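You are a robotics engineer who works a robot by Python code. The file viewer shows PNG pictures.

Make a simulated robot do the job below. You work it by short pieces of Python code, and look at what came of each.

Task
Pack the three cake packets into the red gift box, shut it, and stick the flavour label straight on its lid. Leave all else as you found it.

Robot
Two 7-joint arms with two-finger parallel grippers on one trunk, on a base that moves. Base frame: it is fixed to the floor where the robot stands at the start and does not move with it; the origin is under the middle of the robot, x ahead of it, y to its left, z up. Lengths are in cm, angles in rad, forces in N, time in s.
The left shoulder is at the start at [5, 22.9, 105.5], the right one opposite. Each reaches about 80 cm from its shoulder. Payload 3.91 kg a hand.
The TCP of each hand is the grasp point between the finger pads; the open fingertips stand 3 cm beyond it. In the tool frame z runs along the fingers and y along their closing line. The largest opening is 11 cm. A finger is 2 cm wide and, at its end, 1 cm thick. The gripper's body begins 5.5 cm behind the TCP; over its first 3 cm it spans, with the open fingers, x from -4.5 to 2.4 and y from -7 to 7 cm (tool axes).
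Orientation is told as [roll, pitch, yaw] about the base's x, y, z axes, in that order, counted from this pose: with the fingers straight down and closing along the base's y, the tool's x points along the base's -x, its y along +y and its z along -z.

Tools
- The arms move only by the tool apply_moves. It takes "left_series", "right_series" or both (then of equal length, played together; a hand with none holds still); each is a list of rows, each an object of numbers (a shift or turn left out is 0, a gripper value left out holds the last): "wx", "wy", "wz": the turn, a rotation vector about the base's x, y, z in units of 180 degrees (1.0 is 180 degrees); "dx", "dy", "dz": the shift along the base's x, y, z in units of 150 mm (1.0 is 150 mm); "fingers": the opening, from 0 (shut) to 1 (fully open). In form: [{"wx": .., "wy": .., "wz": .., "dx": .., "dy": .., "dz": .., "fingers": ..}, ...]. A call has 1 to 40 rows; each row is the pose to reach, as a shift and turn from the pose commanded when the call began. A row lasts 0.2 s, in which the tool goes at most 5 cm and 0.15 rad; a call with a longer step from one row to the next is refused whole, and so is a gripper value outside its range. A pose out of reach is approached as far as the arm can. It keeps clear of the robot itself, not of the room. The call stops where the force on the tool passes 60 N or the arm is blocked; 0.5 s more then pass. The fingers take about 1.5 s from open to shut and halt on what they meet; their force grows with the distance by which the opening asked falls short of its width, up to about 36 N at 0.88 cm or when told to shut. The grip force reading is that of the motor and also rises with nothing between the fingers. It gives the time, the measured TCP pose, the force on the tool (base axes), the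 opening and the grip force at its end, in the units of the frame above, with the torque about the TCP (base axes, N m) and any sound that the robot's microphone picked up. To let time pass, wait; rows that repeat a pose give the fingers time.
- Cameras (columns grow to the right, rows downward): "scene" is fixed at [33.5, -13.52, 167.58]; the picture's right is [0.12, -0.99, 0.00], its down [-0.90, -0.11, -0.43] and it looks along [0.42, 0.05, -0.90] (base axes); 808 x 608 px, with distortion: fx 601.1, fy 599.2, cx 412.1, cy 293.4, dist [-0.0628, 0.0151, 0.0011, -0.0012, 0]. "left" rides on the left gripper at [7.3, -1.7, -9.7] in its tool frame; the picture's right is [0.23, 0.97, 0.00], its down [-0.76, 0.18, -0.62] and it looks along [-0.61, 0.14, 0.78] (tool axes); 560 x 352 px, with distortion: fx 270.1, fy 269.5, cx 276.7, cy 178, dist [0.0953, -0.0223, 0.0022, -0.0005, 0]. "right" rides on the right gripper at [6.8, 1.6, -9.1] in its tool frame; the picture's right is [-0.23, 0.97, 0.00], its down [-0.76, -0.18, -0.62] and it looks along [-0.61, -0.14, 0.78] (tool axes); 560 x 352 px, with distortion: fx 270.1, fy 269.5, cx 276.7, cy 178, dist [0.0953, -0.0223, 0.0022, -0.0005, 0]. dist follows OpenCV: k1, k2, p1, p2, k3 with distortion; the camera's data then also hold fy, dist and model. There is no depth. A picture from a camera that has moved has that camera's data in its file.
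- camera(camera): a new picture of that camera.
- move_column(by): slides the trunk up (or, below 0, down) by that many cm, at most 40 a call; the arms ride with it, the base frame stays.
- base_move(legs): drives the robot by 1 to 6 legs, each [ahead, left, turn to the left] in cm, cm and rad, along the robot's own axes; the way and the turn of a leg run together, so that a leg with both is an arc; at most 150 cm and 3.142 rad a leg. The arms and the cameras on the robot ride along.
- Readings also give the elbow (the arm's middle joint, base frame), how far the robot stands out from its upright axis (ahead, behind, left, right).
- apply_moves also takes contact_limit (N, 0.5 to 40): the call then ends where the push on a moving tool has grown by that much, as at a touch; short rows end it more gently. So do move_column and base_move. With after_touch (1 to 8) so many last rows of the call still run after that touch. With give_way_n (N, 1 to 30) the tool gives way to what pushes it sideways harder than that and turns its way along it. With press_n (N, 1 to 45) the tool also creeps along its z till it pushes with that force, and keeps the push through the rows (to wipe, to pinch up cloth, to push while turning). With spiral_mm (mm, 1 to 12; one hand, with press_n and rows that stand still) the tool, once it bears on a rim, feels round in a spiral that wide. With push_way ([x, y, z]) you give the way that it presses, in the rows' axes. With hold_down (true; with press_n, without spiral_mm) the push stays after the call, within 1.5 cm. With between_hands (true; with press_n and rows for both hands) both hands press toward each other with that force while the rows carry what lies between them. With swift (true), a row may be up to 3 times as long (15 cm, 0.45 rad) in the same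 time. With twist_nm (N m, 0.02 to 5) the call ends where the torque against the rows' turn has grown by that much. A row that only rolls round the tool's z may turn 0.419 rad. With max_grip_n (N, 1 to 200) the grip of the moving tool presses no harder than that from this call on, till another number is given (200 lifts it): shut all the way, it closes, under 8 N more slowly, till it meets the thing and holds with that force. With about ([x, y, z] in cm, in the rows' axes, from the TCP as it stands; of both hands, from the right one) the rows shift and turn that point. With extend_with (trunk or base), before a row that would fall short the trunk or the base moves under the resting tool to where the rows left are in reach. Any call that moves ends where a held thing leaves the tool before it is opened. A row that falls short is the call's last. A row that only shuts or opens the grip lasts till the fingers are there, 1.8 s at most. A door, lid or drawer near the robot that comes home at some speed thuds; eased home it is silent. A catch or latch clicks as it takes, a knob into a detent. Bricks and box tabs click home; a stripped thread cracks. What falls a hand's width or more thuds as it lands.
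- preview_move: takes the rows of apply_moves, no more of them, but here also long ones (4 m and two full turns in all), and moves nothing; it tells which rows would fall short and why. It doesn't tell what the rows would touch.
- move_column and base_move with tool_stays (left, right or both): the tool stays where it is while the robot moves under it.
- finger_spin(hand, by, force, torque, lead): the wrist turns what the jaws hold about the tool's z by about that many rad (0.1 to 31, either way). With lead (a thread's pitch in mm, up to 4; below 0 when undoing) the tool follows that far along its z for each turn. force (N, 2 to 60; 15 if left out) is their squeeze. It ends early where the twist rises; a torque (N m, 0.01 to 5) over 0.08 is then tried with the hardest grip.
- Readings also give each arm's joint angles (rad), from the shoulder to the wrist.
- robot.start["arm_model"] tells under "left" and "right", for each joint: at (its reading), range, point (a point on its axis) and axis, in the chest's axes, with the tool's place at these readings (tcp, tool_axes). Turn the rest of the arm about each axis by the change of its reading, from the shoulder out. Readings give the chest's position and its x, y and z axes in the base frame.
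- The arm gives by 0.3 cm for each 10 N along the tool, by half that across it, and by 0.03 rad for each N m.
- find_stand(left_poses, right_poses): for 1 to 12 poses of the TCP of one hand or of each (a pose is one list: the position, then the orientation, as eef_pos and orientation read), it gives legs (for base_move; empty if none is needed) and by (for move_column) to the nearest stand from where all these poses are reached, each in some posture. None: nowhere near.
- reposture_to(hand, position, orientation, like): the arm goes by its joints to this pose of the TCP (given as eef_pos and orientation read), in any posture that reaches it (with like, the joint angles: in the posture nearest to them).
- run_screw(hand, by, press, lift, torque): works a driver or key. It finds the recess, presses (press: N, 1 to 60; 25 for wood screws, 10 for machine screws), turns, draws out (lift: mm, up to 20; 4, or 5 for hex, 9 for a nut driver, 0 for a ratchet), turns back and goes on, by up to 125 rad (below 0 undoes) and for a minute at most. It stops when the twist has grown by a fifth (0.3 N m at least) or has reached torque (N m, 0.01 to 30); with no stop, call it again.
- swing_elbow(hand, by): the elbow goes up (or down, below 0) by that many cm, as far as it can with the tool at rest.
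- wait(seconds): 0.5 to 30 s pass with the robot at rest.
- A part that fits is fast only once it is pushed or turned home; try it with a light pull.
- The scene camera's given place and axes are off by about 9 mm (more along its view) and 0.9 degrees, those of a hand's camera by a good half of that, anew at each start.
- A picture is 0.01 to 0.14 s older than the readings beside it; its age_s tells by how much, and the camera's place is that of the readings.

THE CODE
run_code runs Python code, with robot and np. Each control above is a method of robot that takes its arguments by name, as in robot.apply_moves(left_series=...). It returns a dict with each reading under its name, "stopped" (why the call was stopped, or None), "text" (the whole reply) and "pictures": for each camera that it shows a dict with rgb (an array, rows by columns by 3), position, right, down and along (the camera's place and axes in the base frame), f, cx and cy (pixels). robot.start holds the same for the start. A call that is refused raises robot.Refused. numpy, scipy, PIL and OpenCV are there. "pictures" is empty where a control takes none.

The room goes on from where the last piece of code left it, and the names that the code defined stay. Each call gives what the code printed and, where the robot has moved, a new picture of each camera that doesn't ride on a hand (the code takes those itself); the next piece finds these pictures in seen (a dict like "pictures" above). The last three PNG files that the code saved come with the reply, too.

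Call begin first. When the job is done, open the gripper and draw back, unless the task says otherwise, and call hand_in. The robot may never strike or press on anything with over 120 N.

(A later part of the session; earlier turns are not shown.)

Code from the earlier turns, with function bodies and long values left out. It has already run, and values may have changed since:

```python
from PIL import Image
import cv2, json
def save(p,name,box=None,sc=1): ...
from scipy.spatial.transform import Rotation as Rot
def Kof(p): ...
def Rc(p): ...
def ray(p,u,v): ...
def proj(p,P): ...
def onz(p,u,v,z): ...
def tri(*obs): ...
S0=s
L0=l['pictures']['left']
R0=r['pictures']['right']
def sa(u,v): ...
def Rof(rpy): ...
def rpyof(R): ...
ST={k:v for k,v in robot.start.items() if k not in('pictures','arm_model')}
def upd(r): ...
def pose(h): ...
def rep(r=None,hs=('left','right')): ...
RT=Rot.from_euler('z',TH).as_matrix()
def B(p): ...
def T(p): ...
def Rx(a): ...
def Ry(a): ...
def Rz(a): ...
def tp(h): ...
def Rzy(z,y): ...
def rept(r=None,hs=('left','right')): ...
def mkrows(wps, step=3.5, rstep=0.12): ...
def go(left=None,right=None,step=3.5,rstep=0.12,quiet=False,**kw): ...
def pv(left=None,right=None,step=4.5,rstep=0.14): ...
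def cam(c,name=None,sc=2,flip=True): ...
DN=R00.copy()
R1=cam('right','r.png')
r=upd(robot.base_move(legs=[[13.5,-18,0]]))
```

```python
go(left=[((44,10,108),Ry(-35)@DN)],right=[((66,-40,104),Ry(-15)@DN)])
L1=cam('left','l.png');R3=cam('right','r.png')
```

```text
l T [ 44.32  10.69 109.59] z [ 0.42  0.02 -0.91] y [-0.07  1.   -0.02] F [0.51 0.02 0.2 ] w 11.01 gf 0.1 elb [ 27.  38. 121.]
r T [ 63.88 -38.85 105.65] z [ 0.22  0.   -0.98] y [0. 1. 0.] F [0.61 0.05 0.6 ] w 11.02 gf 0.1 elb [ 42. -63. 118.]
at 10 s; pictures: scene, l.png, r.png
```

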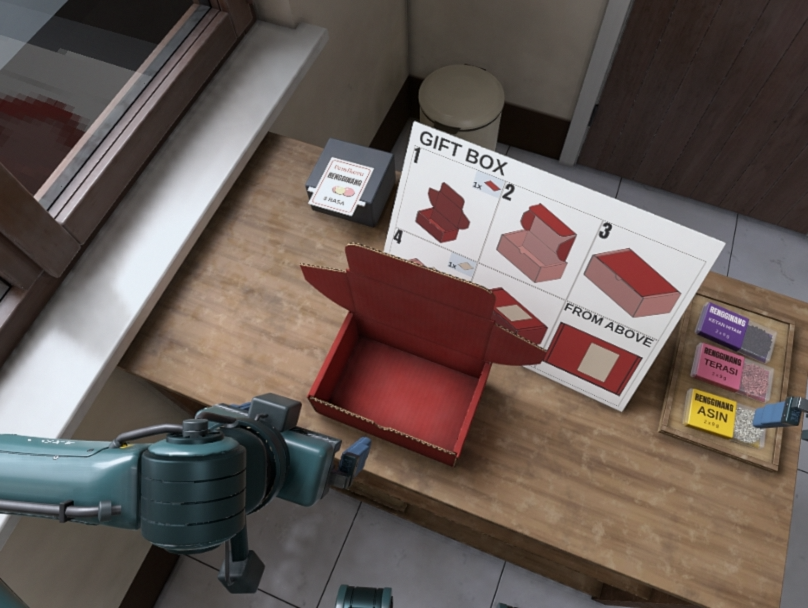

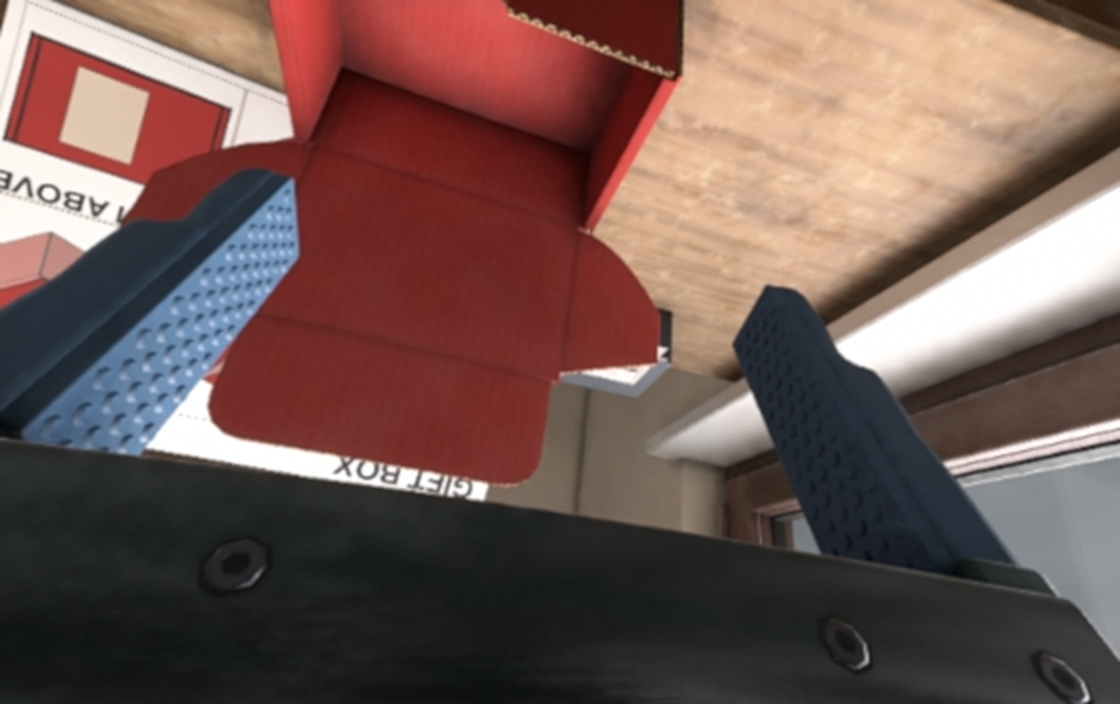

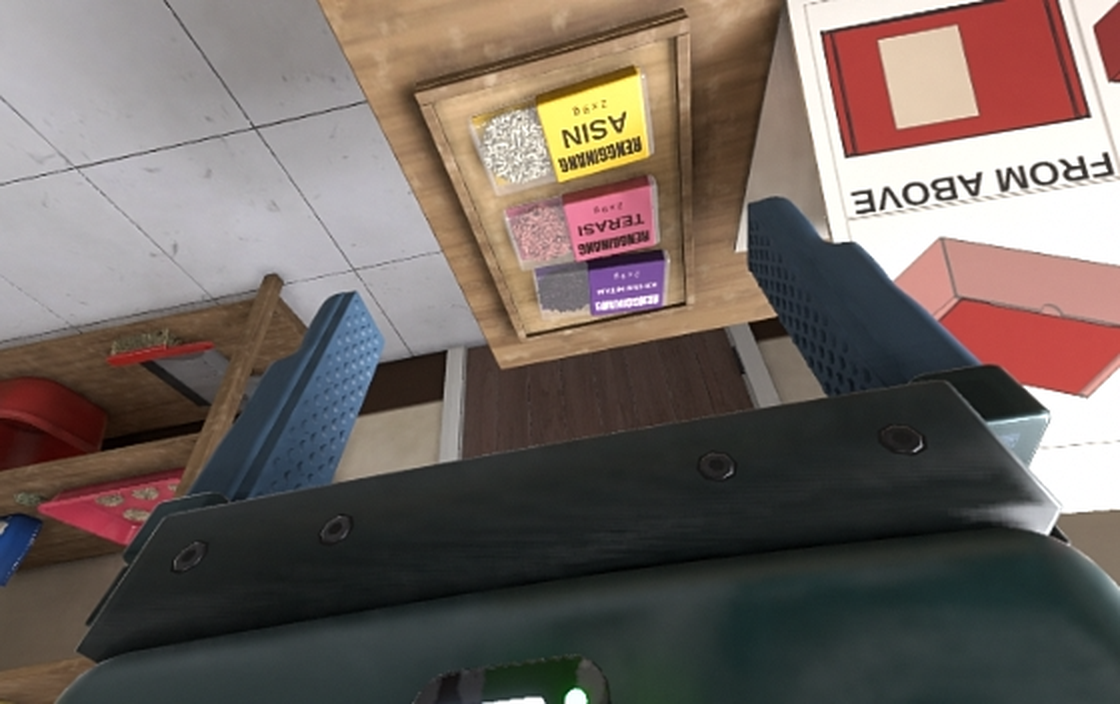

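```python
print(ST['text'])
def tt(name,*obs):
    X,e=tri(*obs); print(name,T(X),e); return T(X)
def sc_(u,v): return (285+u/4,230+v/4)
def sp(u,v): return (640+u/5,270+v/5)
tt('FL top',(S0,*sc_(93,667)),(L1,681/2,77/2),(L0,303/2,270/2))
tt('floor BL',(S0,*sc_(297,425)),(L1,588/2,155/2))
tt('floor BR',(S0,*sc_(775,592)),(L1,343/2,68/2))
tt('BL top',(S0,*sc_(265,330)),(L1,590/2,230/2))
tt('BR top',(S0,*sc_(815,528)),(L1,302/2,142/2))
tt('lid TL',(S0,*sc_(250,160)),(L1,558/2,380/2))
tt('wingL tip',(S0,*sc_(62,135)),(L1,658/2,361/2))
tt('wingL 2',(S0,*sc_(80,195)),(L1,659/2,312/2))
tt('tray NL',(S0,*sp(92,805)),(R3,688/2,14/2))
tt('tray NR',(S0,*sp(692,978)),(R3,416/2,92/2))
tt('tray FR',(S0,*sp(772,262)),(R3,520/2,338/2))
tt('Y near mid',(S0,*sp(465,838)),(R3,539/2,104/2))
tt('Y far mid',(S0,*sp(486,658)),(R3,558/2,182/2))
tt('Y far left',(S0,*sp(268,594)),(R3,648/2,158/2))
tt('P far mid',(S0,*sp(524,434)),(R3,575/2,261/2))
tt('V far mid',(S0,*sp(546,238)),(R3,593/2,317/2))
print('rack foot',T(onz(R3,272/2,277/2,0)))
```

```text
t: 9.8
left_eef_pos: [45.59, -0.29, 109.59]
left_orientation: [-0.017, -0.429, -0.164]
left_ft_force: [0.5, -0.1, 0.2]
left_torque: [0.01, -0.01, 0.03]
left_grip_width: 11.01
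left_finger_force: 0.1
left_joint angles: [1.868, 1.04, -1.321, 2.506, 1.656, -1.62, 1.318]
left_elbow: [35.07, 30.59, 120.88]
left hand out of reach, approached as far as the arm can: row 5 (row 5: joint 4 at its end (1 is at the shoulder); short by 0.8 cm and 0.087 rad)
right_eef_pos: [52.65, -53.08, 105.65]
right_orientation: [0.002, -0.217, -0.246]
right_ft_force: [0.6, -0.1, 0.6]
right_torque: [-0.03, 0.01, 0.02]
right_grip_width: 11.02
right_finger_force: 0.1
right_joint angles: [1.885, 1.372, -1.607, 2.112, -1.555, 1.649, -2.166]
right_elbow: [25.67, -70.94, 117.84]
left joints allow a turn about the tool's z of: [4.189, -1.571]
right joints allow a turn about the tool's z of: [5.061, -0.698]
trunk travel left (down, up): [-37.4, 12.9]
robot x, y, heading: [13.32, -17.55, -0.003]
stands out: [42.7, 29.5, 54.9, 59.2]
chest position: [13.24, -17.89, 115.46]
chest axes: [[1.0, -0.0034, 0.0], [0.0034, 1.0, 0.0], [0.0, 0.0, 1.0]]
FL top [51.39 16.74 87.93] [0.71, 0.48, 0.44]
floor BL [64.43 15.37 80.24] [0.57, 0.57]
floor BR [65.76 -4.23 77.82] [0.56, 0.56]
BL top [65.12 16.37 87.15] [0.58, 0.58]
BR top [65.82 -4.82 86.04] [0.58, 0.58]
lid TL [ 65.61  15.6  100.09] [0.37, 0.37]
wingL tip [65.56 22.76 96.92] [0.35, 0.35]
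wingL 2 [65.35 22.67 92.89] [0.31, 0.31]
tray NL [ 66.56 -31.57  82.39] [0.89, 0.89]
tray NR [ 62.78 -42.86  93.9 ] [0.17, 0.17]
tray FR [ 89.13 -47.14  83.03] [1.0, 1.0]
Y near mid [ 66.46 -39.28  88.69] [0.37, 0.37]
Y far mid [ 71.9  -39.56  87.16] [0.03, 0.03]
Y far left [ 72.88 -34.36  84.88] [0.28, 0.28]
P far mid [ 79.7  -40.17  85.2 ] [0.41, 0.41]
V far mid [ 86.85 -40.2   84.11] [0.62, 0.62]
rack foot [ 137.3  -127.13    0.  ]
at 10 s; pictures: none, as the robot has not moved
```

```python
KNOWN=('t:','left_','right_','trunk travel','robot x','stands out','chest','left joints','right joints')
def rept(r=None,hs=('left','right')):
    for h in hs:
        p,R=tp(h)
        print(h[0],'T',p,'z',R[:,2],'y',R[:,1],'F',T(ST[h+'_ft_force']).round(1),'w',ST[h+'_grip_width'],'gf',ST[h+'_finger_force'],'elb',T(ST[h+'_elbow']).round(0))
    if r is not None:
        for ln in r['text'].split('\n'):
            if not ln.startswith(KNOWN): print('  !!',ln)
VIEWS=[]
def view(h,name=None):
    p=cam(h,name); p['tool']=pose(h); p['cam']=h; VIEWS.append(p); return p
R3['tool']=pose('right');R3['cam']='right';L1['tool']=pose('left');L1['cam']='left';VIEWS+= [R3,L1]
go(left=[((42,26,110),Ry(-10)@DN)])
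for p,R in [((68,-40,102),Ry(-5)@DN),((72,-41,98),DN),((74,-42,98),Rz(-30)@DN),((75,-42,98),Rz(-60)@DN),((75,-41,98),Rz(-90)@DN),((71,-39.5,94),Rz(-90)@DN)]:
    r=go(right=[(p,R)]); view('right')
def sheet(ps,name,cols=3):
    ims=[p['rgb'] for p in ps]
    while len(ims)%cols: ims.append(np.zeros_like(ims[0]))
    Image.fromarray(np.vstack([np.hstack(ims[i:i+cols]) for i in range(0,len(ims),cols)])).save(name)
sheet(VIEWS[2:],'a.png')
save(VIEWS[-1],'r.png',None,2)
```

```text
l T [ 42.04  25.96 109.91] z [ 0.17 -0.01 -0.98] y [ 0.  1. -0.] F [-0.2  0.6  0. ] w 11.01 gf 0.0 elb [ 14.  40. 117.]
r T [ 67.98 -40.15 101.98] z [ 0.09 -0.   -1.  ] y [ 0.  1. -0.] F [-0.6 -0.4  0.7] w 11.02 gf 0.0 elb [ 45. -61. 118.]
r T [ 71.87 -40.69  98.07] z [ 0.  0. -1.] y [-0.  1.  0.] F [ 0.9  0.  -0.7] w 11.02 gf 0.1 elb [ 47. -59. 117.]
r T [ 74.03 -42.37  97.84] z [-0.  0. -1.] y [0.5  0.87 0.  ] F [-0.2 -0.3  0.1] w 11.02 gf 0.0 elb [ 49. -58. 117.]
r T [ 75.07 -41.93  98.05] z [-0. -0. -1.] y [ 0.87  0.5  -0.01] F [ 0.7 -0.1 -0.8] w 11.02 gf 0.0 elb [ 49. -57. 117.]
r T [ 75.11 -41.01  98.1 ] z [-0. -0. -1.] y [ 1.   -0.01 -0.  ] F [-0.8  0.5  0.2] w 11.02 gf 0.0 elb [ 50. -57. 117.]
r T [ 71.01 -39.39  94.01] z [ 0. -0. -1.] y [1.   0.01 0.  ] F [ 0.2 -0.1  0.2] w 11.02 gf 0.1 elb [ 48. -58. 116.]
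at 19 s; pictures: scene, a.png, r.png
```

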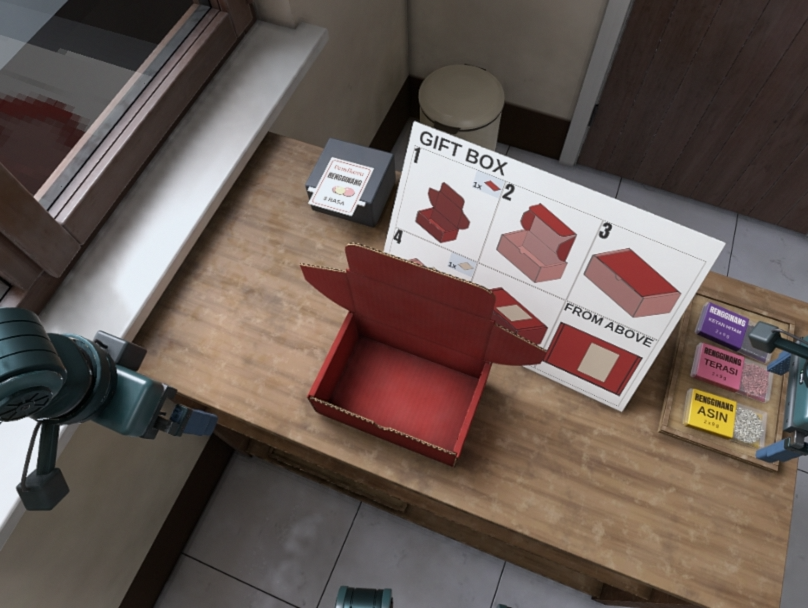

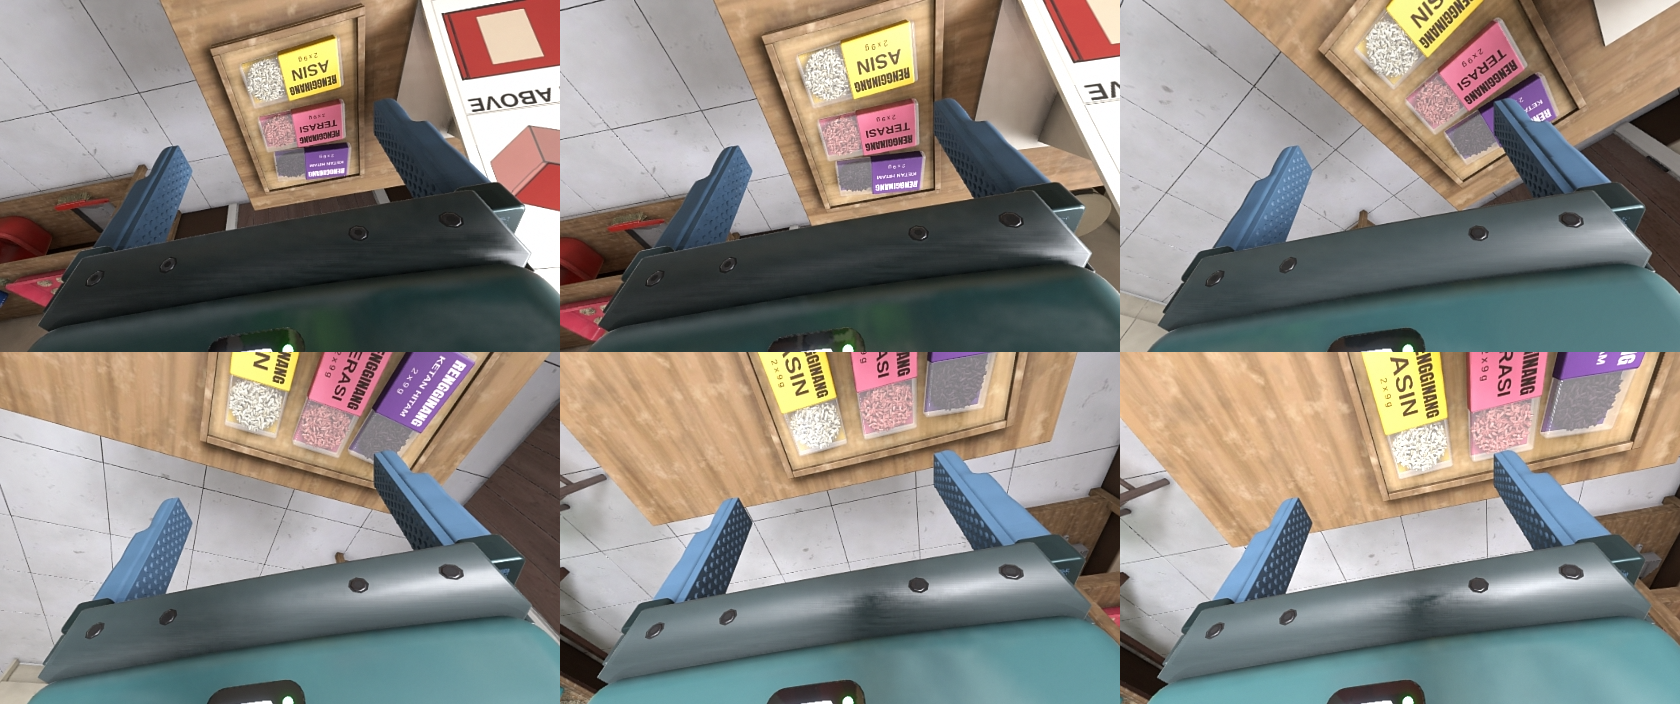

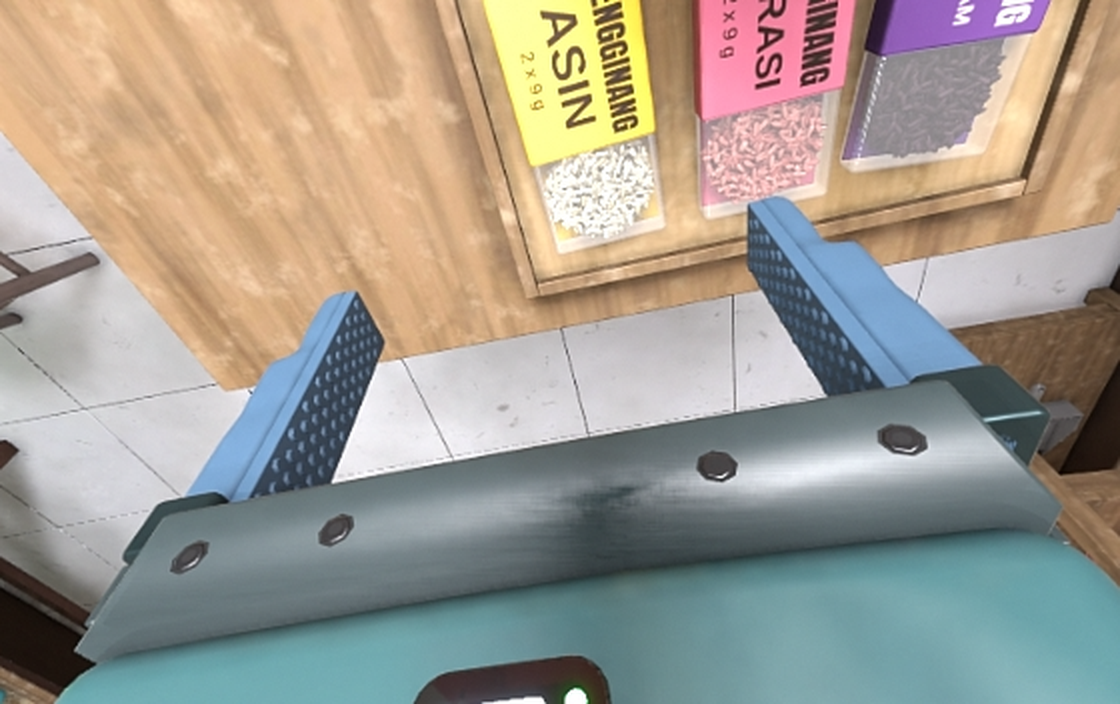

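```python
from scipy.optimize import least_squares
CAL={'left':np.zeros(6),'right':np.zeros(6),'scene':np.zeros(6)}
S0['cam']='scene'
def corr(p,c=None):
    c=CAL[p['cam']] if c is None else c
    R=Rc(p); U,_,Vt=np.linalg.svd(R); R=U@Vt
    R2_=R@Rot.from_rotvec(c[3:]).as_matrix()
    q=dict(p); q['position']=np.array(p['position'])+R@c[:3]; q['right'],q['down'],q['along']=R2_.T
    return q
def gmask(h):
    m=np.full((352,560),255,np.uint8)
    if h=='right':
        poly=np.array([(0,352),(30,320),(75,245),(125,175),(165,138),(200,165),(178,235),(385,200),(365,130),(368,92),(400,92),(440,118),(495,175),(535,200),(560,260),(560,352)])
    else:
        poly=np.array([(0,352),(0,140),(60,100),(120,75),(155,82),(156,135),(90,222),(400,268),(360,170),(380,135),(410,140),(445,180),(490,240),(560,310),(560,352)])
    cv2.fillPoly(m,[poly.astype(np.int32)],0); return m
def ortho(p,z,box,ppc=12,mask=False):
    u0,u1,v0,v1=box
    vv,uu=np.meshgrid(np.arange(v1,v0,-1/ppc),np.arange(u1,u0,-1/ppc))
    P=np.stack([uu.ravel(),vv.ravel(),np.full(uu.size,z)],1)@RT.T
    c=(P-p['position'])@Rc(p); x=c[:,0]/c[:,2];y=c[:,1]/c[:,2];r2=x*x+y*y
    k1,k2,p1,p2,k3=p['dist'];f=1+k1*r2+k2*r2*r2
    mx=((x*f+2*p1*x*y+p2*(r2+2*x*x))*p['f']+p['cx']);my=((y*f+p1*(r2+2*y*y)+2*p2*x*y)*p['fy']+p['cy'])
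    bad=(c[:,2]<=0)|(r2>1.8); mx[bad]=-9;my[bad]=-9
    mx=mx.reshape(uu.shape).astype(np.float32);my=my.reshape(uu.shape).astype(np.float32)
    im=cv2.remap(p['rgb'],mx,my,cv2.INTER_CUBIC)
    if not mask: return im
    m=gmask(p['cam']) if p['cam']!='scene' else np.full(p['rgb'].shape[:2],255,np.uint8)
    return im,cv2.erode(cv2.remap(m,mx,my,cv2.INTER_NEAREST),np.ones((9,9))),mx,my
sift=cv2.SIFT_create(contrastThreshold=0.02)
def feats(p,z,box,ppc=12):
    im,m,mx,my=ortho(corr(p),z,box,ppc,True)
    k,d=sift.detectAndCompute(cv2.cvtColor(im,cv2.COLOR_RGB2GRAY),m)
    if d is None: return None
    xy=np.array([q.pt for q in k],np.float32)
    uv=np.stack([cv2.remap(mx,xy[:,:1],xy[:,1:],cv2.INTER_LINEAR)[:,0],cv2.remap(my,xy[:,:1],xy[:,1:],cv2.INTER_LINEAR)[:,0]],1)
    return xy/ppc,uv,d
def nrm(p,uv):
    n=cv2.undistortPointsIter(np.array(uv,float).reshape(-1,1,2),Kof(p),np.array(p['dist'],float),None,None,(3,50,1e-9))[:,0]
    return np.c_[n,np.ones(len(n))]
PAIRS=[]
def addpairs(ps,z,box,maxd=3):
    F=[feats(p,z,box) for p in ps];bf=cv2.BFMatcher()
    for i in range(len(ps)):
        for j in range(i):
            if F[i] is None or F[j] is None or len(F[j][2])<2: continue
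            mm=[a for a,b in bf.knnMatch(F[i][2],F[j][2],k=2) if a.distance<0.75*b.distance and np.linalg.norm(F[i][0][a.queryIdx]-F[j][0][a.trainIdx])<maxd]
            if len(mm)>=5:
                PAIRS.append((ps[i],ps[j],nrm(ps[i],F[i][1][[a.queryIdx for a in mm]]),nrm(ps[j],F[j][1][[a.trainIdx for a in mm]])))
            print(len(mm),end=' ')
        print('|',end=' ')
RV=[p for p in VIEWS if p['cam']=='right']
addpairs(RV+[S0],83,(45,92,-53,-22))
def solve():
    names=['left','right','scene']
    def res(x):
        C={n:x[6*i:6*i+6] for i,n in enumerate(names)};out=[];cache={}
        for a,b,na,nb in PAIRS:
            for q in(a,b):
                if id(q) not in cache: cache[id(q)]=corr(q,C[q['cam']])
            A,Bq=cache[id(a)],cache[id(b)]
            da=na@Rc(A).T;db=nb@Rc(Bq).T;t=Bq['position']-A['position']
            e=np.einsum('ij,ij->i',np.cross(t,da),db)
            g=np.sqrt((np.cross(t,da)**2).sum(1)/b['f']**2+(np.cross(t,db)**2).sum(1)/a['f']**2)
            out.append(e/g/0.7*min(1,np.sqrt(30/len(e))))
        for n in names:
            sg=np.array([.35]*3+[.005]*3) if n!='scene' else np.array([.55,.55,.9]+[.009]*3)
            out.append(C[n]/sg)
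        for fn in EXTRA: out.append(fn(C))
        return np.concatenate(out)
    x0=np.concatenate([CAL[n] for n in names]);r0=res(x0)
    o=least_squares(res,x0,loss='soft_l1',x_scale=np.tile([.3]*3+[.005]*3,3))
    print('\nmed',np.median(abs(r0)),np.median(abs(o.fun)))
    cov=np.linalg.inv(o.jac.T@o.jac);sd=np.sqrt(np.diag(cov))
    for i,n in enumerate(names):
        CAL[n]=o.x[6*i:6*i+6];print(n,CAL[n][:3],np.degrees(CAL[n][3:]),'sd',sd[6*i:6*i+3],np.degrees(sd[6*i+3:6*i+6]))
EXTRA=[]
solve()
q=corr(VIEWS[-1]);pt,Rt=VIEWS[-1]['tool']
for x in(1,-1):
  for y in(5.5,-5.5): print(x,y,proj(q,pt+Rt@[x,y,3])*2,proj(VIEWS[-1],pt+Rt@[x,y,3])*2)
```

```text
| 272 | 166 224 | 67 103 99 | 35 47 56 77 | 31 27 34 52 84 | 25 28 33 40 75 179 | 103 96 77 50 45 26 24 | 
med 0.7474921010298896 0.22519729444434802
left [0. 0. 0.] [0. 0. 0.] sd [0.35 0.35 0.35] [0.29 0.29 0.29]
right [-0.1  -0.09 -1.79] [-0.4   1.17 -0.16] sd [0.05 0.09 0.18] [0.12 0.1  0.15]
scene [0.48 0.6  2.93] [ 0.76 -0.87 -0.75] sd [0.44 0.61 0.55] [0.36 0.29 0.24]
1 5.5 [[743.71 206.29]] [[781.92 182.6 ]]
1 -5.5 [[348.65 287.46]] [[332.22 280.66]]
-1 5.5 [[743.04 272.27]] [[778.94 260.48]]
-1 -5.5 [[378.45 341.73]] [[367.64 341.8 ]]
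at 19 s; pictures: none, as the robot has not moved
```

```python
go(right=[((71,-39.5,100),None)])
n0=len(VIEWS)
for p,R in [((50,27,104),Ry(-10)@DN),((54,29,101),Rz(-25)@Ry(-10)@DN),((52,24,104),Rz(-50)@Ry(-15)@DN),((50,14,104),Rz(-25)@Ry(-10)@DN),((50,6,102),Ry(-8)@DN),((50,6,102),Rz(25)@Ry(-8)@DN)]:
    r=go(left=[(p,R)]); view('left')
sheet(VIEWS[n0:],'a.png')
```

```text
r T [ 71.11 -39.66 100.03] z [ 0. -0. -1.] y [1.   0.01 0.  ] F [-0.  -0.2 -0.3] w 11.02 gf 0.1 elb [ 48. -59. 118.]
l T [ 49.92  27.29 104.15] z [ 0.17 -0.   -0.98] y [ 0.01  1.   -0.  ] F [0.6 0.2 0.7] w 11.01 gf 0.1 elb [ 20.  40. 117.]
l T [ 53.97  28.94 100.97] z [ 0.16 -0.07 -0.98] y [0.42 0.91 0.  ] F [0.2 0.1 0. ] w 11.01 gf 0.0 elb [ 22.  40. 116.]
l T [ 51.84  24.01 104.11] z [ 0.17 -0.19 -0.97] y [0.76 0.65 0.01] F [ 0.2 -0.5 -0.7] w 11.01 gf 0.1 elb [ 22.  40. 116.]
l T [ 50.12  13.71 103.85] z [ 0.15 -0.08 -0.98] y [ 0.42  0.91 -0.01] F [0.8 0.3 0.3] w 11.01 gf 0.0 elb [ 28.  38. 117.]
l T [ 49.98   6.11 102.1 ] z [ 0.14  0.01 -0.99] y [0.   1.   0.01] F [-0.4  0.3  0. ] w 11.01 gf 0.0 elb [ 36.  34. 118.]
l T [ 50.12   6.02 101.85] z [ 0.13  0.06 -0.99] y [-0.43  0.9  -0.  ] F [ 0.6  0.7 -0.6] w 11.01 gf 0.2 elb [ 37.  33. 118.]
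at 28 s; pictures: scene, a.png
```

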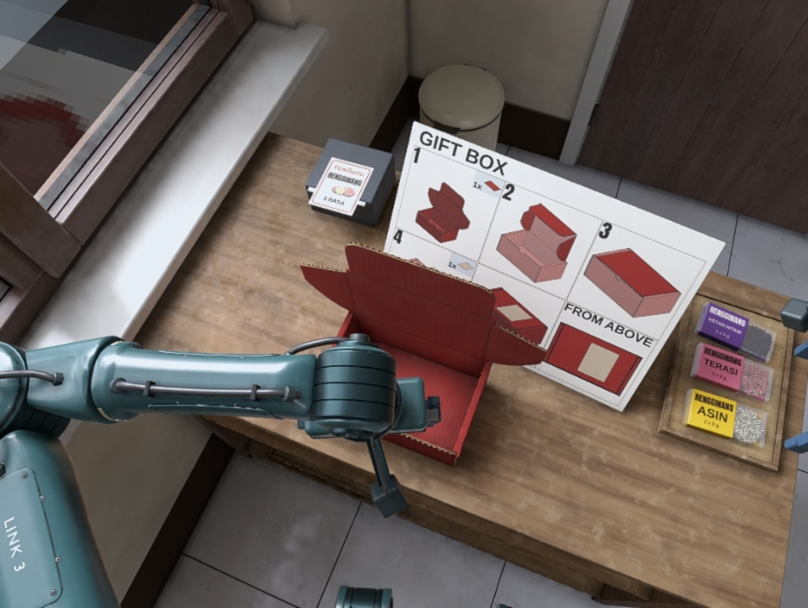

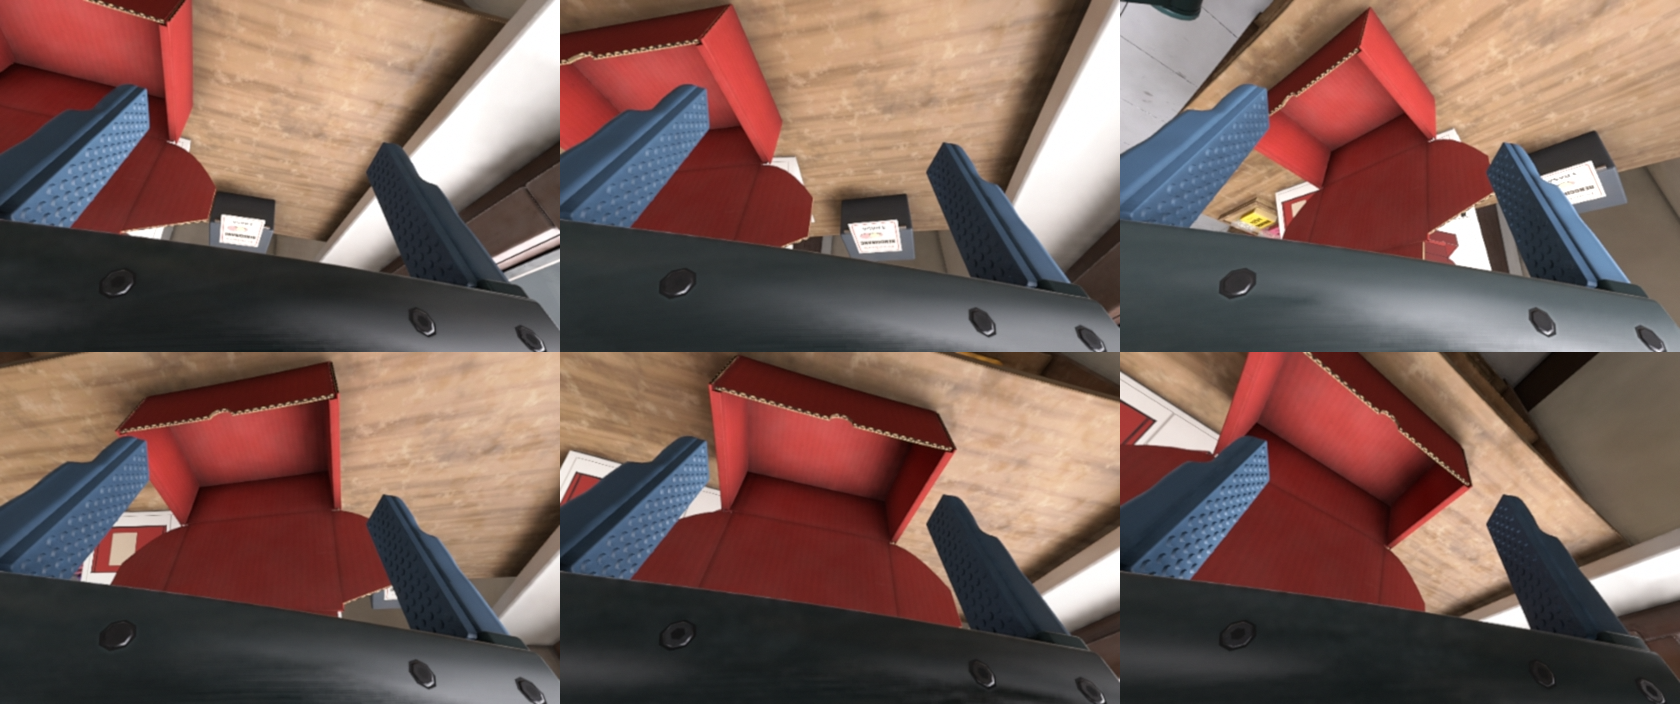

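```python
L0['cam']='left';R0['cam']='right'
LV=[p for p in VIEWS if p['cam']=='left']
addpairs(LV+[L0,R0,S0],81,(44,85,-20,48))
def solve():
    names=['left','right','scene']
    def res(x):
        C={n:x[6*i:6*i+6] for i,n in enumerate(names)};out=[];cache={}
        for ip,(a,b,na,nb) in enumerate(PAIRS):
            for q in(a,b):
                if id(q) not in cache: cache[id(q)]=corr(q,C[q['cam']])
            A,Bq=cache[id(a)],cache[id(b)]
            da=na@Rc(A).T;db=nb@Rc(Bq).T;t=Bq['position']-A['position']
            e=np.einsum('ij,ij->i',np.cross(t,da),db)
            g=np.sqrt((np.cross(t,da)**2).sum(1)/b['f']**2+(np.cross(t,db)**2).sum(1)/a['f']**2)
            w=min(1,np.sqrt(20/len(e)))
            out.append(e/g/0.7*w)
            if ip in ONT and ONT[ip].any():
                k=ONT[ip];Pa=A['position']+da[k]*((x[18]-A['position'][2])/da[k,2])[:,None];Pb=Bq['position']+db[k]*((x[18]-Bq['position'][2])/db[k,2])[:,None]
                out.append(((Pa-Pb)[:,:2]/0.15*w).ravel())
        for n in names:
            sg=np.array([.35,.35,1.2]+[.008]*3) if n!='scene' else np.array([.55,.55,1.8]+[.012]*3)
            out.append(C[n]/sg)
        out.append([(x[18]-81)/3])
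        for fn in EXTRA: out.append(fn(C,x[18]))
        return np.concatenate(out)
    x0=np.concatenate([CAL[n] for n in names]+[[CAL.get('zt',81.)]]);r0=res(x0)
    o=least_squares(res,x0,loss='soft_l1',x_scale=np.r_[np.tile([.3]*3+[.005]*3,3),.3])
    print('\nmed',np.median(abs(r0)),np.median(abs(o.fun)))
    cov=np.linalg.inv(o.jac.T@o.jac);sd=np.sqrt(np.diag(cov))
    for i,n in enumerate(names):
        CAL[n]=o.x[6*i:6*i+6];print(n,CAL[n][:3],np.degrees(CAL[n][3:]),'sd',sd[6*i:6*i+3],np.degrees(sd[6*i+3:6*i+6]))
    CAL['zt']=o.x[18];print('zt',o.x[18],sd[18])
ONT={}
solve()
def pairpts(ip):
    a,b,na,nb=PAIRS[ip];A,Bq=corr(a),corr(b);da=na@Rc(A).T;db=nb@Rc(Bq).T;t=Bq['position']-A['position']
    n=np.cross(da,db);s_=np.einsum('ij,ij->i',np.cross(t,db),n)/(n*n).sum(1)
    return (A['position']+da*s_[:,None])@RT
for ip in range(len(PAIRS)):
    X=pairpts(ip);a,b=PAIRS[ip][:2]
    tab=~((X[:,0]>64)&(X[:,1]<-24)&(X[:,1]>-51))&~((X[:,0]>50)&(X[:,1]>-28)&(X[:,1]<18))&(abs(X[:,2]-81)<2)
    ONT[ip]=tab
    if tab.sum()>3: print(a['cam'][0],b['cam'][0],tab.sum(),np.median(X[tab,2]).round(2),end=' ; ')
solve()
q=corr(VIEWS[-1]);pt,Rt=VIEWS[-1]['tool']
for x in(1,-1):
  for y in(5.5,-5.5): print(x,y,proj(q,pt+Rt@[x,y,3])*2,proj(VIEWS[-1],pt+Rt@[x,y,3])*2)
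```

```text
| 78 | 47 115 | 34 97 109 | 62 83 56 53 | 50 21 9 3 39 | 48 24 12 5 32 57 | 68 93 67 43 42 22 23 | 2 0 1 0 14 27 11 9 | 68 64 35 32 59 51 34 61 24 | 
med 0.44384924039715395 0.25353076914652206
left [0.57 0.21 1.32] [-0.08 -0.21 -0.23] sd [0.06 0.07 0.06] [0.11 0.08 0.04]
right [-0.15 -0.24 -1.76] [-0.53  1.02  0.57] sd [0.05 0.07 0.07] [0.1  0.08 0.09]
scene [ 0.04 -0.38  2.34] [ 0.77 -0.71  0.37] sd [0.17 0.3  0.09] [0.18 0.1  0.04]
zt 81.0 3.0
r r 26 79.23 ; l l 76 79.28 ; l l 20 79.11 ; l l 36 79.22 ; l l 21 79.24 ; l l 8 80.43 ; 
med 0.27356584836142644 0.24296435463156324
left [0.57 0.18 1.34] [-0.1  -0.21 -0.25] sd [0.05 0.07 0.05] [0.1  0.08 0.04]
right [-0.14 -0.24 -1.75] [-0.52  1.    0.57] sd [0.05 0.07 0.07] [0.1  0.08 0.09]
scene [ 0.03 -0.39  2.37] [ 0.76 -0.7   0.36] sd [0.17 0.3  0.09] [0.18 0.1  0.04]
zt 79.59190090732899 0.2040074195603708
1 5.5 [[756.01 275.15]] [[756.22 288.95]]
1 -5.5 [[294.78 173.14]] [[342.93 201.33]]
-1 5.5 [[721.83 337.52]] [[725.06 345.13]]
-1 -5.5 [[301.09 253.26]] [[344.32 271.35]]
at 28 s; pictures: none, as the robot has not moved
```

```python
CAL['zt']=79.2
for ip in range(len(PAIRS)):
    X=pairpts(ip)
    ONT[ip]=~((X[:,0]>64)&(X[:,1]<-24)&(X[:,1]>-51))&~((X[:,0]>50)&(X[:,1]>-28)&(X[:,1]<18))&(abs(X[:,2]-79.2)<1.2)
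solve()
def tt(name,*obs):
    X,e=tri(*[(corr(p),u,v) for p,u,v in obs]); print(name,T(X),e); return T(X)
def tz(p,u,v,z): return T(onz(corr(p),u,v,z))
def pj(p,P): return proj(corr(p),np.atleast_2d(np.array(P,float))@RT.T)
tt('FL top',(S0,*sc_(93,667)),(L1,681/2,77/2),(L0,303/2,270/2))
tt('FR top',(S0,*sc_(688,898)),(R0,598/2,353/2))
tt('FR bot',(S0,*sc_(678,944)),(R0,588/2,283/2))
tt('floor BL',(S0,*sc_(297,425)),(L1,588/2,155/2))
tt('floor BR',(S0,*sc_(775,592)),(L1,343/2,68/2))
tt('BL top',(S0,*sc_(265,330)),(L1,590/2,230/2))
tt('BR top',(S0,*sc_(815,528)),(L1,302/2,142/2))
tt('lid TL',(S0,*sc_(250,160)),(L1,558/2,380/2))
tt('wingL tip',(S0,*sc_(62,135)),(L1,658/2,361/2))
tt('wingL 2',(S0,*sc_(80,195)),(L1,659/2,312/2))
X=np.vstack([pairpts(ip) for ip in range(len(PAIRS)) if PAIRS[ip][0]['cam']=='right' and PAIRS[ip][1]['cam']=='right'])
k=(X[:,0]>67)&(X[:,0]<88)&(X[:,1]<-35)&(X[:,1]>-39.5)
print('packet tops',np.percentile(X[k,2],[10,30,50,70,90]))
save(VIEWS[n0+4],'a.png',(110,0,440,260),4)
save(VIEWS[n0+1],'b.png',(0,0,380,270),3.5)
zt=np.median(X[k,2])
im=np.hstack([ortho(corr(p),zt,(64,91,-50,-29),25) for p in (S0,VIEWS[3],VIEWS[5])]);Image.fromarray(im).save('c.png')
```

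```text
med 0.2982279431813285 0.2457728065526259
left [0.57 0.11 1.35] [-0.07 -0.2  -0.25] sd [0.04 0.06 0.04] [0.07 0.06 0.02]
right [-0.14 -0.3  -1.67] [-0.5   1.02  0.55] sd [0.04 0.07 0.06] [0.1  0.07 0.09]
scene [ 0.07 -0.29  2.43] [ 0.78 -0.73  0.33] sd [0.15 0.24 0.06] [0.15 0.08 0.03]
zt 78.12021361859283 0.06861946915105044
FL top [52.86 17.85 86.65] [0.18, 0.25, 0.16]
FR top [53.1  -3.51 85.67] [0.05, 0.05]
FR bot [53.01 -3.6  77.8 ] [0.07, 0.07]
floor BL [66.12 16.66 79.22] [0.02, 0.02]
floor BR [66.53 -2.8  78.32] [0.08, 0.08]
BL top [66.77 17.61 86.22] [0.14, 0.14]
BR top [66.61 -3.45 86.24] [0.03, 0.03]
lid TL [66.97 16.66 99.47] [0.1, 0.1]
wingL tip [67.16 23.97 96.07] [0.09, 0.09]
wingL 2 [67.05 23.95 91.93] [0.01, 0.01]
packet tops [79.81 80.28 80.44 80.74 81.23]
at 28 s; pictures: a.png, b.png, c.png
```

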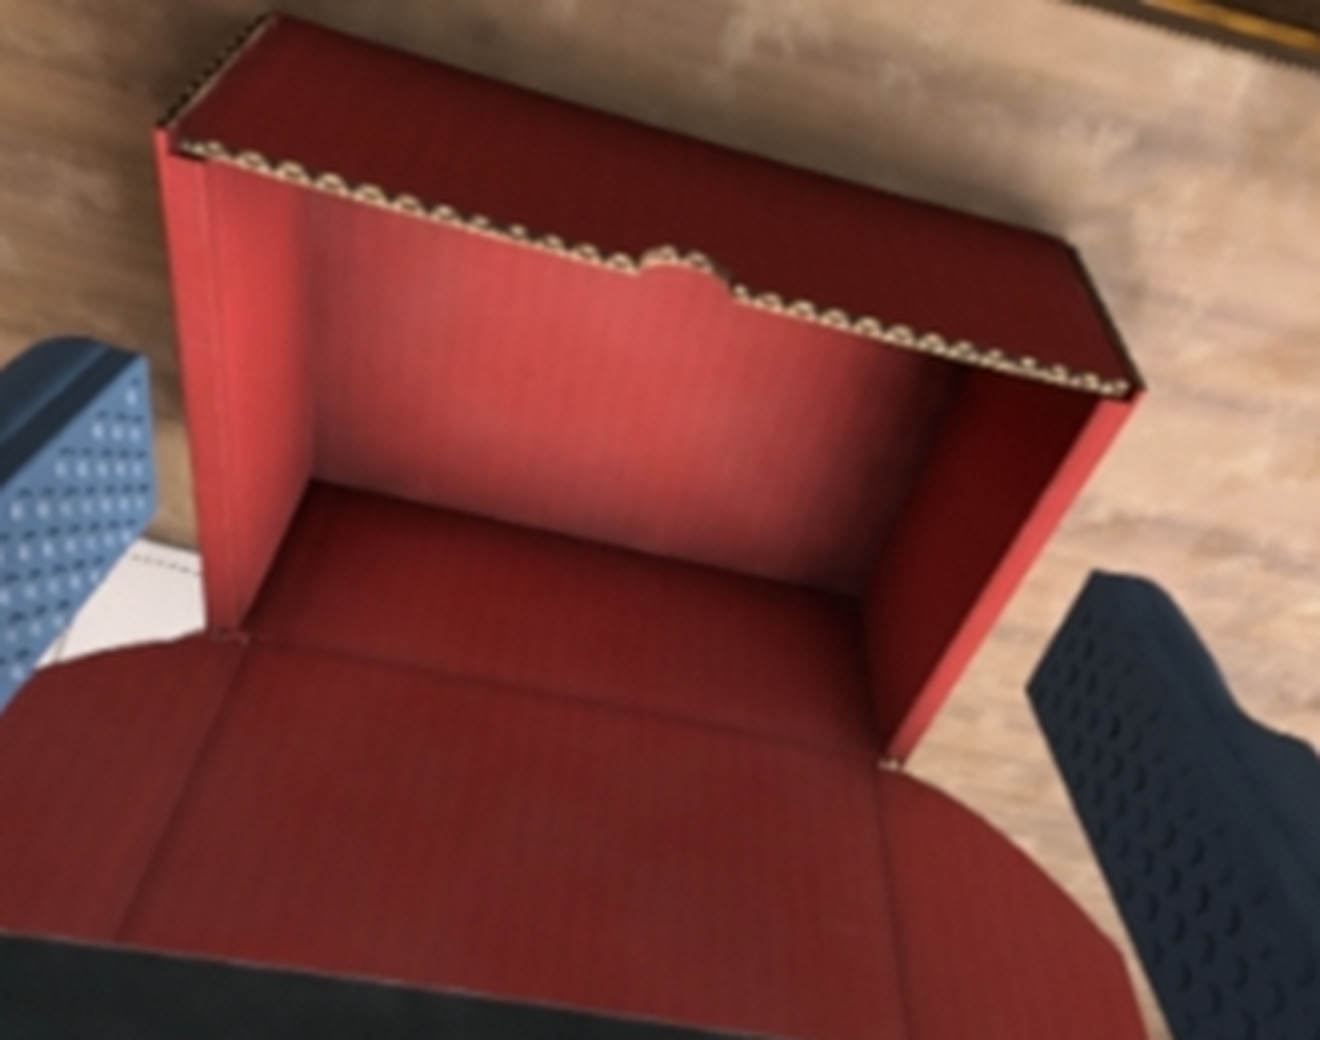

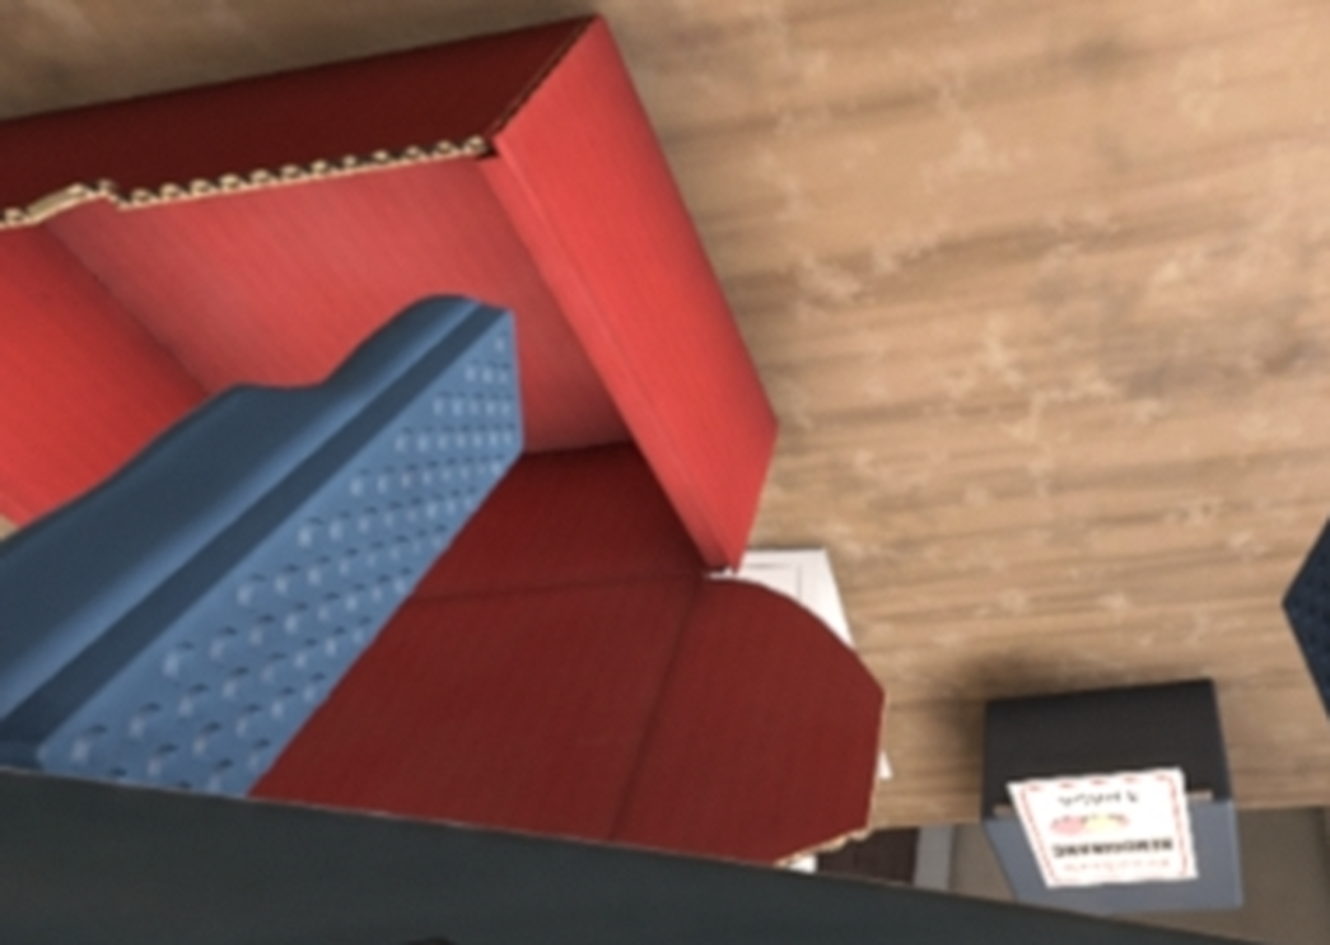

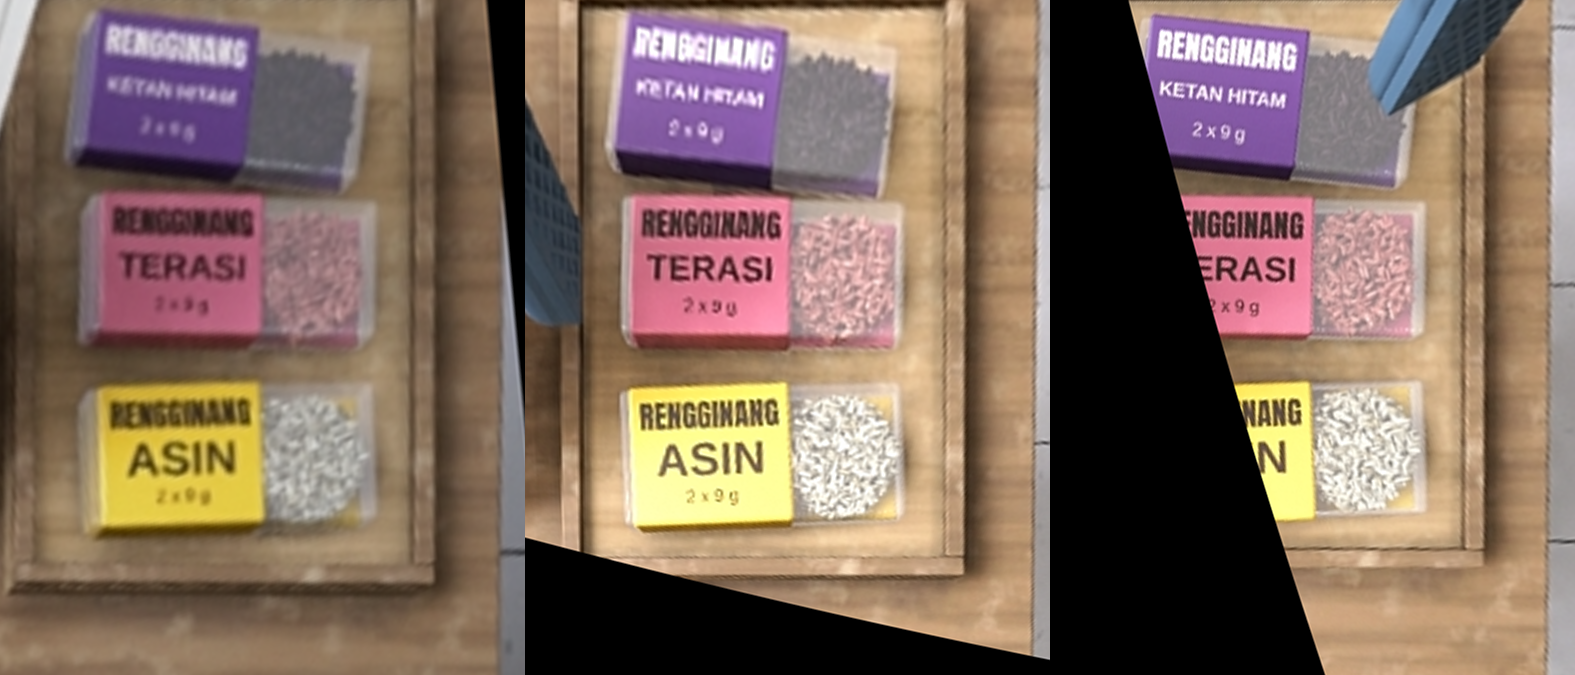

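```python
for it in range(2):
    for ip in range(len(PAIRS)):
        X=pairpts(ip)
        ONT[ip]=~((X[:,0]>66)&(X[:,1]<-24)&(X[:,1]>-51))&~((X[:,0]>52)&(X[:,1]>-28)&(X[:,1]<19))&(abs(X[:,2]-CAL['zt'])<1.2)
    solve()
go(left=[((52,30,102),DN,0),((54,31,84),DN,0)])
r=go(left=[((54,31,80),DN)],step=0.3,contact_limit=3)
view('left','l.png')
go(left=[((54,31,88),DN)])
```

```text
med 0.28086275556271667 0.2874855110876422
left [0.49 0.04 1.38] [-0.02 -0.07 -0.25] sd [0.04 0.05 0.03] [0.05 0.05 0.02]
right [-0.25 -0.36 -1.68] [-0.55  1.14  0.77] sd [0.04 0.07 0.05] [0.09 0.06 0.07]
scene [0.14 0.15 2.45] [ 1.02 -0.76  0.28] sd [0.14 0.22 0.06] [0.13 0.08 0.03]
zt 77.85005330842071 0.05269735217438993

med 0.2862642271188789 0.2889684662898022
left [0.48 0.03 1.38] [-0.02 -0.05 -0.25] sd [0.04 0.05 0.03] [0.05 0.05 0.02]
right [-0.27 -0.37 -1.7 ] [-0.56  1.19  0.81] sd [0.04 0.07 0.05] [0.09 0.06 0.06]
scene [0.12 0.18 2.45] [ 1.04 -0.75  0.27] sd [0.14 0.22 0.06] [0.13 0.08 0.03]
zt 77.83578936534717 0.05248894697667897
l T [53.85 31.1  84.02] z [-0. -0. -1.] y [ 0.  1. -0.] F [-0.1  0.5  0. ] w 0.0 gf 28.0 elb [ 26.  39. 111.]
l T [54.1  31.04 81.05] z [ 0. -0. -1.] y [-0.  1. -0.] F [ 0.  -0.6  0.2] w 0.0 gf 28.1 elb [ 27.  38. 110.]
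  !! stopped in row 13 (left hand): the force on the tool changed by as much as was asked; the commanded pose now lies on the row's line, as far along as the tool got
l T [53.89 30.97 87.86] z [ 0. -0. -1.] y [-0.  1. -0.] F [-0.  -0.6  0. ] w 0.0 gf 28.0 elb [ 26.  39. 112.]
at 34 s; pictures: scene, l.png
```

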